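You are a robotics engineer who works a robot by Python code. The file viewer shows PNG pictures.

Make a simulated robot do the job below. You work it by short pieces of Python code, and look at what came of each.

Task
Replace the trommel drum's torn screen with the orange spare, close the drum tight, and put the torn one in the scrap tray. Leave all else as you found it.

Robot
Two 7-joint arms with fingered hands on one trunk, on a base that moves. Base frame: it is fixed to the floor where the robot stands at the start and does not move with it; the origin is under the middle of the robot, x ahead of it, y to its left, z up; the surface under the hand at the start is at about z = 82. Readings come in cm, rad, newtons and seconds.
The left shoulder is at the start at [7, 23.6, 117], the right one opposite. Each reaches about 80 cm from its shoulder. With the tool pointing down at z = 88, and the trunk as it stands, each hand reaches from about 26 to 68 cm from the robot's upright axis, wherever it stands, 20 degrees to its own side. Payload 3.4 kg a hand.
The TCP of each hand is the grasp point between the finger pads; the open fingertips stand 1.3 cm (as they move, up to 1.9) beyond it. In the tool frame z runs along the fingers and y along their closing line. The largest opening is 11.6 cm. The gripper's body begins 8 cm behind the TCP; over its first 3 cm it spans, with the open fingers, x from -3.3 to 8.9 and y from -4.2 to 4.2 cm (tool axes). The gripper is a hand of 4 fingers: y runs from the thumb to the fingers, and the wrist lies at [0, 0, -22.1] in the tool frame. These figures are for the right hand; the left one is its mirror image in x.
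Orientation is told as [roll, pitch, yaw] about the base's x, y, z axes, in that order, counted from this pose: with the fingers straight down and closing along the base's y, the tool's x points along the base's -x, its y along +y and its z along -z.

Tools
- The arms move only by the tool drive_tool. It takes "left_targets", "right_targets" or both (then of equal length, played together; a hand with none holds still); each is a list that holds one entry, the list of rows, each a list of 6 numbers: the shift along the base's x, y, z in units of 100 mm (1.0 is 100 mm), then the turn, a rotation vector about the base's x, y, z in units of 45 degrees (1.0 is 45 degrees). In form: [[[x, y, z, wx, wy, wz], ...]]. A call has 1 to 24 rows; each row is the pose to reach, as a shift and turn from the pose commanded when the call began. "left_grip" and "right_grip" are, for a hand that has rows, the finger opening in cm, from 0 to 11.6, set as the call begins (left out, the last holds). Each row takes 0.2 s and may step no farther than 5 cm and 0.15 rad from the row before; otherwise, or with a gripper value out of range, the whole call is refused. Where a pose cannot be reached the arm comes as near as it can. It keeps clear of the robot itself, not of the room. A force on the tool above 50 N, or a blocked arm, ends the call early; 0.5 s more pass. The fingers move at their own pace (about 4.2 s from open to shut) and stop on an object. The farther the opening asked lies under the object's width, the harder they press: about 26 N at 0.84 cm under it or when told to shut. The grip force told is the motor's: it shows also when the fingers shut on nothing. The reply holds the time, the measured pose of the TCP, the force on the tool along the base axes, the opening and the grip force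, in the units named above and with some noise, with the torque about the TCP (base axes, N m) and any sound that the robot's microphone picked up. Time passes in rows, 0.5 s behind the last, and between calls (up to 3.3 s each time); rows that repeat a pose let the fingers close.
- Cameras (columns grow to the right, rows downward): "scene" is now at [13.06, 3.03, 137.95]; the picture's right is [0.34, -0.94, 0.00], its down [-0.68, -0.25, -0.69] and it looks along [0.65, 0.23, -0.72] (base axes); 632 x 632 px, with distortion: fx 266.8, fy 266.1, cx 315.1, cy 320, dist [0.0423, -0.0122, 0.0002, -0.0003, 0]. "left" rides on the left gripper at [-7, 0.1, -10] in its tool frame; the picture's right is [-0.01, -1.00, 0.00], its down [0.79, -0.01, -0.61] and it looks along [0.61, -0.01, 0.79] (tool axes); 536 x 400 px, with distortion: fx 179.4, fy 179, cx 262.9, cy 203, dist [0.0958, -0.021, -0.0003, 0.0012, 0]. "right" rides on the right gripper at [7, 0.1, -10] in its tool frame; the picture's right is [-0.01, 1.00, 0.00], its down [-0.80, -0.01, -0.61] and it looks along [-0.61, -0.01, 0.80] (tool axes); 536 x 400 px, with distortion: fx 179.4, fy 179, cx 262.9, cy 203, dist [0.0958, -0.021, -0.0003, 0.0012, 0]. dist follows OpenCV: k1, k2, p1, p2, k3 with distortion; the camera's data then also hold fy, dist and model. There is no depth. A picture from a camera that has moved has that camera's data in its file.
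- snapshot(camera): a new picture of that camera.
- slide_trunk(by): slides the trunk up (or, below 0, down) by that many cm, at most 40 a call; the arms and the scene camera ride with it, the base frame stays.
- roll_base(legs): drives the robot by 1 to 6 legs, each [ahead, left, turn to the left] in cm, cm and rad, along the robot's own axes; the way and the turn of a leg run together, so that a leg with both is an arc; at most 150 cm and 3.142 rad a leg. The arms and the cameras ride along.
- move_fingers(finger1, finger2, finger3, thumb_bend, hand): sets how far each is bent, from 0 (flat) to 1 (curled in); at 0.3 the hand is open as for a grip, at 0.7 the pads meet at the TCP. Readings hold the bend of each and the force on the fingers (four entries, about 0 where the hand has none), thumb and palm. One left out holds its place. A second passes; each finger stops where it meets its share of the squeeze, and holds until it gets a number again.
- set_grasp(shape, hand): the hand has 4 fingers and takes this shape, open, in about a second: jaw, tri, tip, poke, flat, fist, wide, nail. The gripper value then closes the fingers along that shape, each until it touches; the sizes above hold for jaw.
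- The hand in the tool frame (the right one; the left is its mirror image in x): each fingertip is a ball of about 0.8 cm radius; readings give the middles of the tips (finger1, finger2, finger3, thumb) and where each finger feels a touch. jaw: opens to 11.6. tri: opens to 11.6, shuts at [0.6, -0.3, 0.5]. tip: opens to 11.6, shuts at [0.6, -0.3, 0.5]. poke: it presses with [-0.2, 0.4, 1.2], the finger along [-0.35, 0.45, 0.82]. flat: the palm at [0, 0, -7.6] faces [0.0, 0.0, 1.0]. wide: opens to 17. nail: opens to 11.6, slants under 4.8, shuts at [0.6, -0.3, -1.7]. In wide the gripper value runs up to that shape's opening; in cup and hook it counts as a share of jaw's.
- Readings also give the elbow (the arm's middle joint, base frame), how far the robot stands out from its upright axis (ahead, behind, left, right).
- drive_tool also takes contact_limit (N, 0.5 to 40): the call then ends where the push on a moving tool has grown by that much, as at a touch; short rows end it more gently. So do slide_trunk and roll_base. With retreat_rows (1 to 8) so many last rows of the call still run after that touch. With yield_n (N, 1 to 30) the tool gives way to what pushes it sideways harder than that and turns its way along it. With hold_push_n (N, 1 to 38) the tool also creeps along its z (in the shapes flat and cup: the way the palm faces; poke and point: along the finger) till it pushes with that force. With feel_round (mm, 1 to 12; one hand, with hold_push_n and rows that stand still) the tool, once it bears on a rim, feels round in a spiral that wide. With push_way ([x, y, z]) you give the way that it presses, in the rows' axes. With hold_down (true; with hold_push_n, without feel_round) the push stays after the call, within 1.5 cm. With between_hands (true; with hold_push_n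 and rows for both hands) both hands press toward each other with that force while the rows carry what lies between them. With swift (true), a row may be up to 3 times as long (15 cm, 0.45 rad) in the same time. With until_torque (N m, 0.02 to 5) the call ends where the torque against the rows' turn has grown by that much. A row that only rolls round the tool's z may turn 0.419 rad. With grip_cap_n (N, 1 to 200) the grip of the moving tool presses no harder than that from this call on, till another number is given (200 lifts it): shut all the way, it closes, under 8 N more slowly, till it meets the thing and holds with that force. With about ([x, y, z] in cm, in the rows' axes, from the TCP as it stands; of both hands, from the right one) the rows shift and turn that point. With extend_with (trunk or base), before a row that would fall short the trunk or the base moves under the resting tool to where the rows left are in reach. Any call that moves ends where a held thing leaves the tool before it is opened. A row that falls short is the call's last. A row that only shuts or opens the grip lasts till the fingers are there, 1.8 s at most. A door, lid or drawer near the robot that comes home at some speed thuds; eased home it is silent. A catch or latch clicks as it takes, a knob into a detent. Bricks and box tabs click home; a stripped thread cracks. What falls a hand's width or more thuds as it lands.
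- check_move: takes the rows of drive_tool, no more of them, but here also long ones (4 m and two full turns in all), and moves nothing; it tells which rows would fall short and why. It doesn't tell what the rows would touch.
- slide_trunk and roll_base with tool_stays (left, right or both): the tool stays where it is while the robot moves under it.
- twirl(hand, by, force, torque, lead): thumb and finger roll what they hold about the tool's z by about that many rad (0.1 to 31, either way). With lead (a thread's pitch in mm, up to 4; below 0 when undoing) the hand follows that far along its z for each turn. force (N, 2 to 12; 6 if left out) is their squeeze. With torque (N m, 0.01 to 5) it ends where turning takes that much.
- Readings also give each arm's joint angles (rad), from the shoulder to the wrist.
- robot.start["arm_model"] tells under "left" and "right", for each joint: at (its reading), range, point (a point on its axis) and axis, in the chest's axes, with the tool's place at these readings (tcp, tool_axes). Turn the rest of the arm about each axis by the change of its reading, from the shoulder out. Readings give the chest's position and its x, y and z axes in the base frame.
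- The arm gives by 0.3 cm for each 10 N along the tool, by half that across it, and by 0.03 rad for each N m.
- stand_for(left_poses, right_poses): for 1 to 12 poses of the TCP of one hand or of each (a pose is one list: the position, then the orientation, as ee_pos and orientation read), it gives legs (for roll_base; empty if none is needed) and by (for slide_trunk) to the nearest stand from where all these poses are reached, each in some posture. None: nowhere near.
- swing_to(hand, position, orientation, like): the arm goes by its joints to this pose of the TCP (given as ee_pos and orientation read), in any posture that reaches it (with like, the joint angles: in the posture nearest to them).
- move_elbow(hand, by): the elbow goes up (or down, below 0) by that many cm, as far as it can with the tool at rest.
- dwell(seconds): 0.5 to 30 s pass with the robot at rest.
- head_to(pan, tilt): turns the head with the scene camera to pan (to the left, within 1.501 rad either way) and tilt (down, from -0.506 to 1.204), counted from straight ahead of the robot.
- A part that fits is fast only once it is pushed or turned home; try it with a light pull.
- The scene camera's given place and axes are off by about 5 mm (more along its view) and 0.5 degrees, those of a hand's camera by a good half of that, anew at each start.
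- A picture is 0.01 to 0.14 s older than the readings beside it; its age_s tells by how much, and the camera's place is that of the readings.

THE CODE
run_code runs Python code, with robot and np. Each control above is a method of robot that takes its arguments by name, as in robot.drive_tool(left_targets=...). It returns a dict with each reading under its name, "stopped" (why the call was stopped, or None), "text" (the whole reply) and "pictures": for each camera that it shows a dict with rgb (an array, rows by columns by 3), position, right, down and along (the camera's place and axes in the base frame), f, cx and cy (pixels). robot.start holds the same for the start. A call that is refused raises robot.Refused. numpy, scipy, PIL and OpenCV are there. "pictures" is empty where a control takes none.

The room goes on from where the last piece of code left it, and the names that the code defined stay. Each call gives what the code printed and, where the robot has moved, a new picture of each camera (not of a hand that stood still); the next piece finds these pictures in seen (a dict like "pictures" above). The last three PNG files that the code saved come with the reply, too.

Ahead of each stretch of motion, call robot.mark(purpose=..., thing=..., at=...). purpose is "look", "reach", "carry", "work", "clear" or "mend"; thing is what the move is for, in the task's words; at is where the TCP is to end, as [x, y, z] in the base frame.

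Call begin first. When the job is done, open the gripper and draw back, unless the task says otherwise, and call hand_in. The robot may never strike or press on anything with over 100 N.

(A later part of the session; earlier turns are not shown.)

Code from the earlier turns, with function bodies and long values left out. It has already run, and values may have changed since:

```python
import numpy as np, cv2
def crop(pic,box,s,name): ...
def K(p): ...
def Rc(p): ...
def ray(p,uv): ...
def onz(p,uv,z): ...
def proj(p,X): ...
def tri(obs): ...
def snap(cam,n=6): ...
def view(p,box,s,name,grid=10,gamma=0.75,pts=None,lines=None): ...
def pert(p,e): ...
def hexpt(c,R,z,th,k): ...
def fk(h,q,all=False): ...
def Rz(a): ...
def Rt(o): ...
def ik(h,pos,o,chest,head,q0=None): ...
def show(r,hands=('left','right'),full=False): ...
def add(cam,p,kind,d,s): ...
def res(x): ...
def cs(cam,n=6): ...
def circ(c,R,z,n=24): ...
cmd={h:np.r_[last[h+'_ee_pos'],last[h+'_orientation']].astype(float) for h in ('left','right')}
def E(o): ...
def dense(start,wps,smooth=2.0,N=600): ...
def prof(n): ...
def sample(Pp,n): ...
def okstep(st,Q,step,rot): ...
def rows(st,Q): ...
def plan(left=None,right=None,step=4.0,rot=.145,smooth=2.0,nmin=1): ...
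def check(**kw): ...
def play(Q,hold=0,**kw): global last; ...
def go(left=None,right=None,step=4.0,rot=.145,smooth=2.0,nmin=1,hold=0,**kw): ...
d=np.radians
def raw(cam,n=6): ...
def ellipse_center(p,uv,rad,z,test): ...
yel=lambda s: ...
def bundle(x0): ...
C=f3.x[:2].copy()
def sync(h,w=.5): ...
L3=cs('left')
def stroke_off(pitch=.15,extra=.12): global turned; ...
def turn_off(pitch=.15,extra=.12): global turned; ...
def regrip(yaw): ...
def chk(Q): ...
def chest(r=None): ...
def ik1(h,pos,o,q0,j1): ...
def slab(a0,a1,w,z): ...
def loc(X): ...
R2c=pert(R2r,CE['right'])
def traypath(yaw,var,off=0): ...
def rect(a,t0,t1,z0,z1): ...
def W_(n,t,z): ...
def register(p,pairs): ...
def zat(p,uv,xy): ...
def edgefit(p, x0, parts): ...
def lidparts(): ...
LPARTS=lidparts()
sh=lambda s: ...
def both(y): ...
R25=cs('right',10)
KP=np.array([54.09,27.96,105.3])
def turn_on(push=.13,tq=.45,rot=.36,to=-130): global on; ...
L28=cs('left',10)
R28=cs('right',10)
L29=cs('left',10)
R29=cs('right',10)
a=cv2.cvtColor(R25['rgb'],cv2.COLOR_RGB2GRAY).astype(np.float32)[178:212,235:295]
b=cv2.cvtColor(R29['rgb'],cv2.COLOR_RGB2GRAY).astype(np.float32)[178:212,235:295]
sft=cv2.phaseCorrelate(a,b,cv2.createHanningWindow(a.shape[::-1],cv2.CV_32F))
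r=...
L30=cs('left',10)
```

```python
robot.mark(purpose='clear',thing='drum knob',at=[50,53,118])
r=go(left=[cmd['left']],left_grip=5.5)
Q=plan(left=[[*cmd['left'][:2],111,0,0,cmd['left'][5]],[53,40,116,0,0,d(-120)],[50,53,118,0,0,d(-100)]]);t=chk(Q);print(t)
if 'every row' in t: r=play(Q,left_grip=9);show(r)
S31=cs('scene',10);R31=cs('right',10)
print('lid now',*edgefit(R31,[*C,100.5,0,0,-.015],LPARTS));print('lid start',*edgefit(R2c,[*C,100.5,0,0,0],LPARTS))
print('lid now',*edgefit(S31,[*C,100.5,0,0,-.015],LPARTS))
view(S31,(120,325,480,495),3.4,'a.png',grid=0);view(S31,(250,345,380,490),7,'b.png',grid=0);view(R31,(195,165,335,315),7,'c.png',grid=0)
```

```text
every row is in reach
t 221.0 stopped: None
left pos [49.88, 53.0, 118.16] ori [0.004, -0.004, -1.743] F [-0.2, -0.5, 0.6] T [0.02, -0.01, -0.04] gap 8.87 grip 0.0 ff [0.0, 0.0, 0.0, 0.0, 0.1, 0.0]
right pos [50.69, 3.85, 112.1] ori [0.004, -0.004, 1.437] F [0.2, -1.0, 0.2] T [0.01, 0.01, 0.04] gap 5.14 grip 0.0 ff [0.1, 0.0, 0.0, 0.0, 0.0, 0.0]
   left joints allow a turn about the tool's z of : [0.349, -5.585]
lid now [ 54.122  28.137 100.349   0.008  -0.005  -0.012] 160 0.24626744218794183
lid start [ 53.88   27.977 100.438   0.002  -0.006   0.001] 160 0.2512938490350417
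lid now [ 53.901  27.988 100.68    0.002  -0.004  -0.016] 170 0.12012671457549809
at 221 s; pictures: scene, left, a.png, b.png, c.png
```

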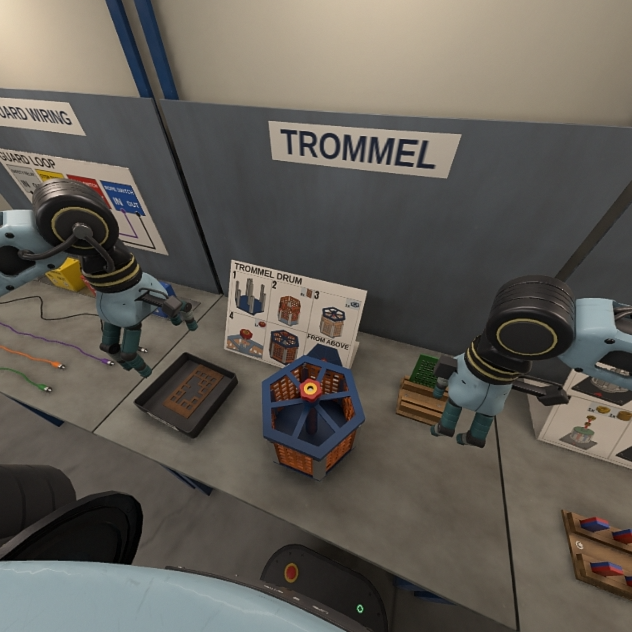

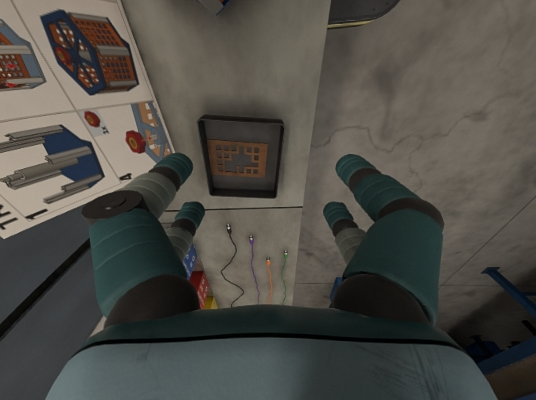

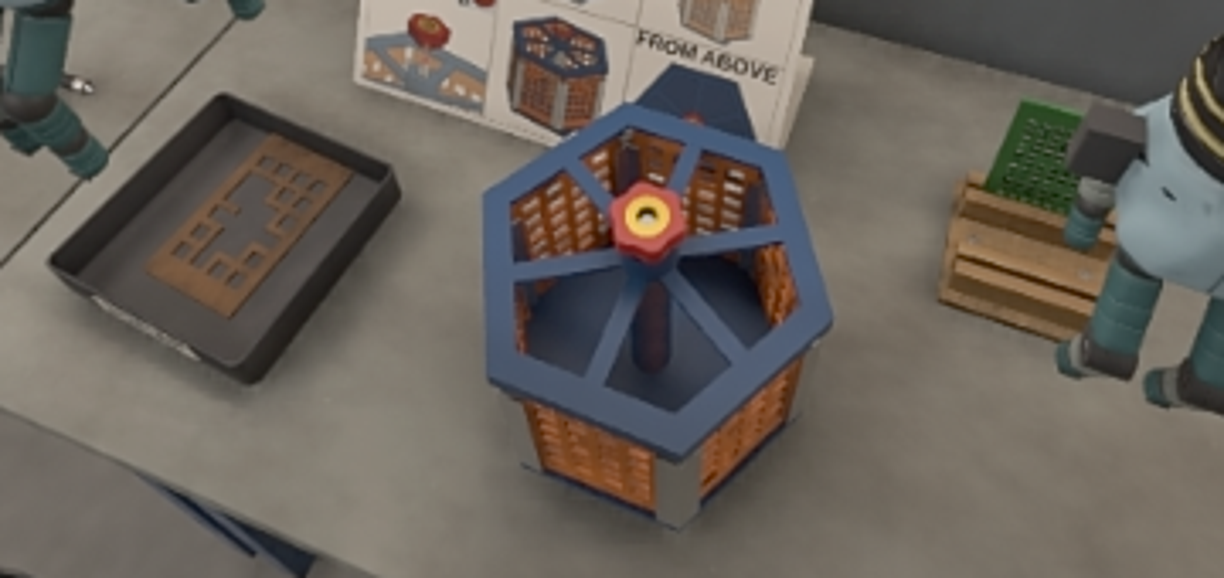

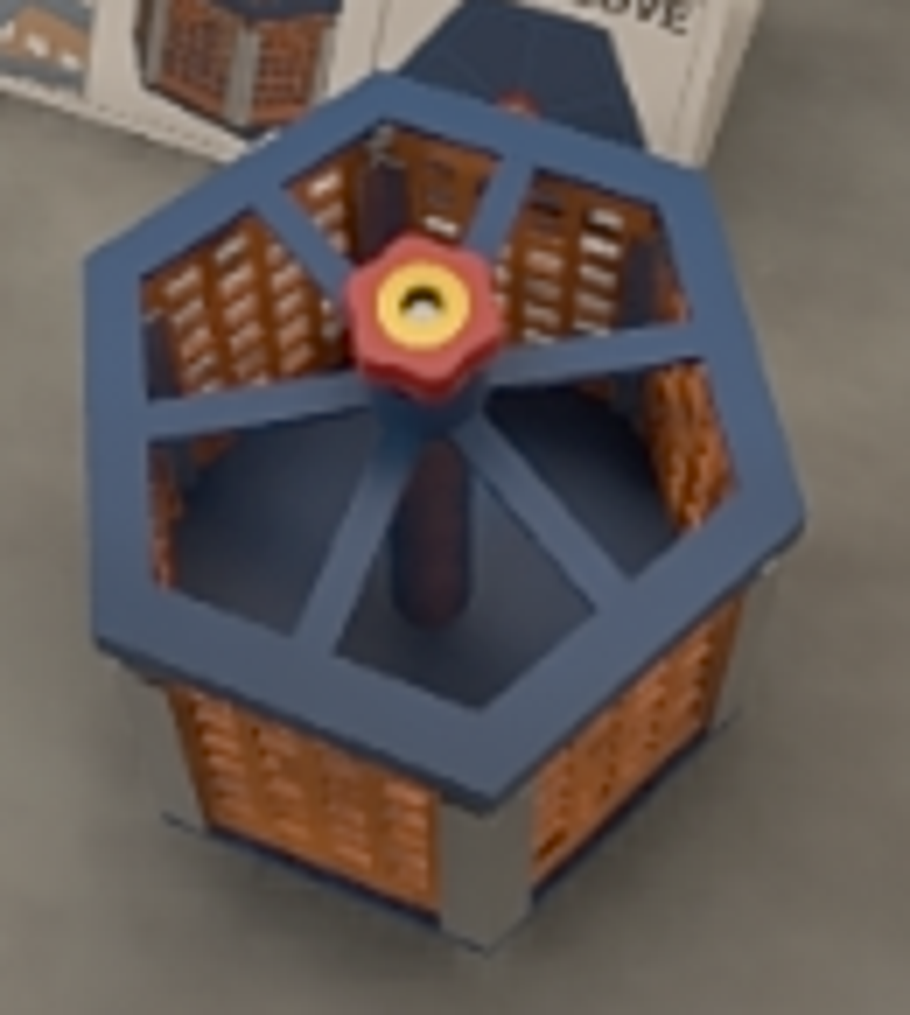

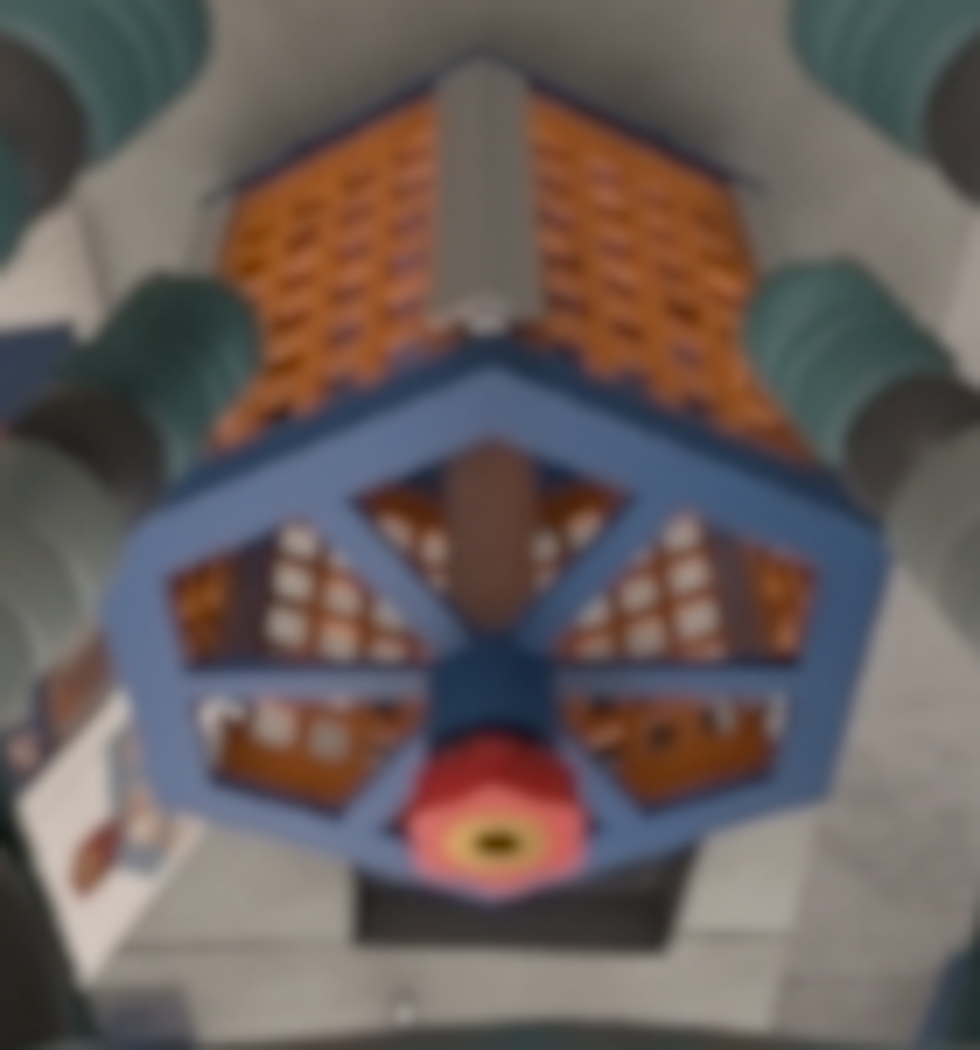

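Request:
hand_in()

```text
Handed in.
```

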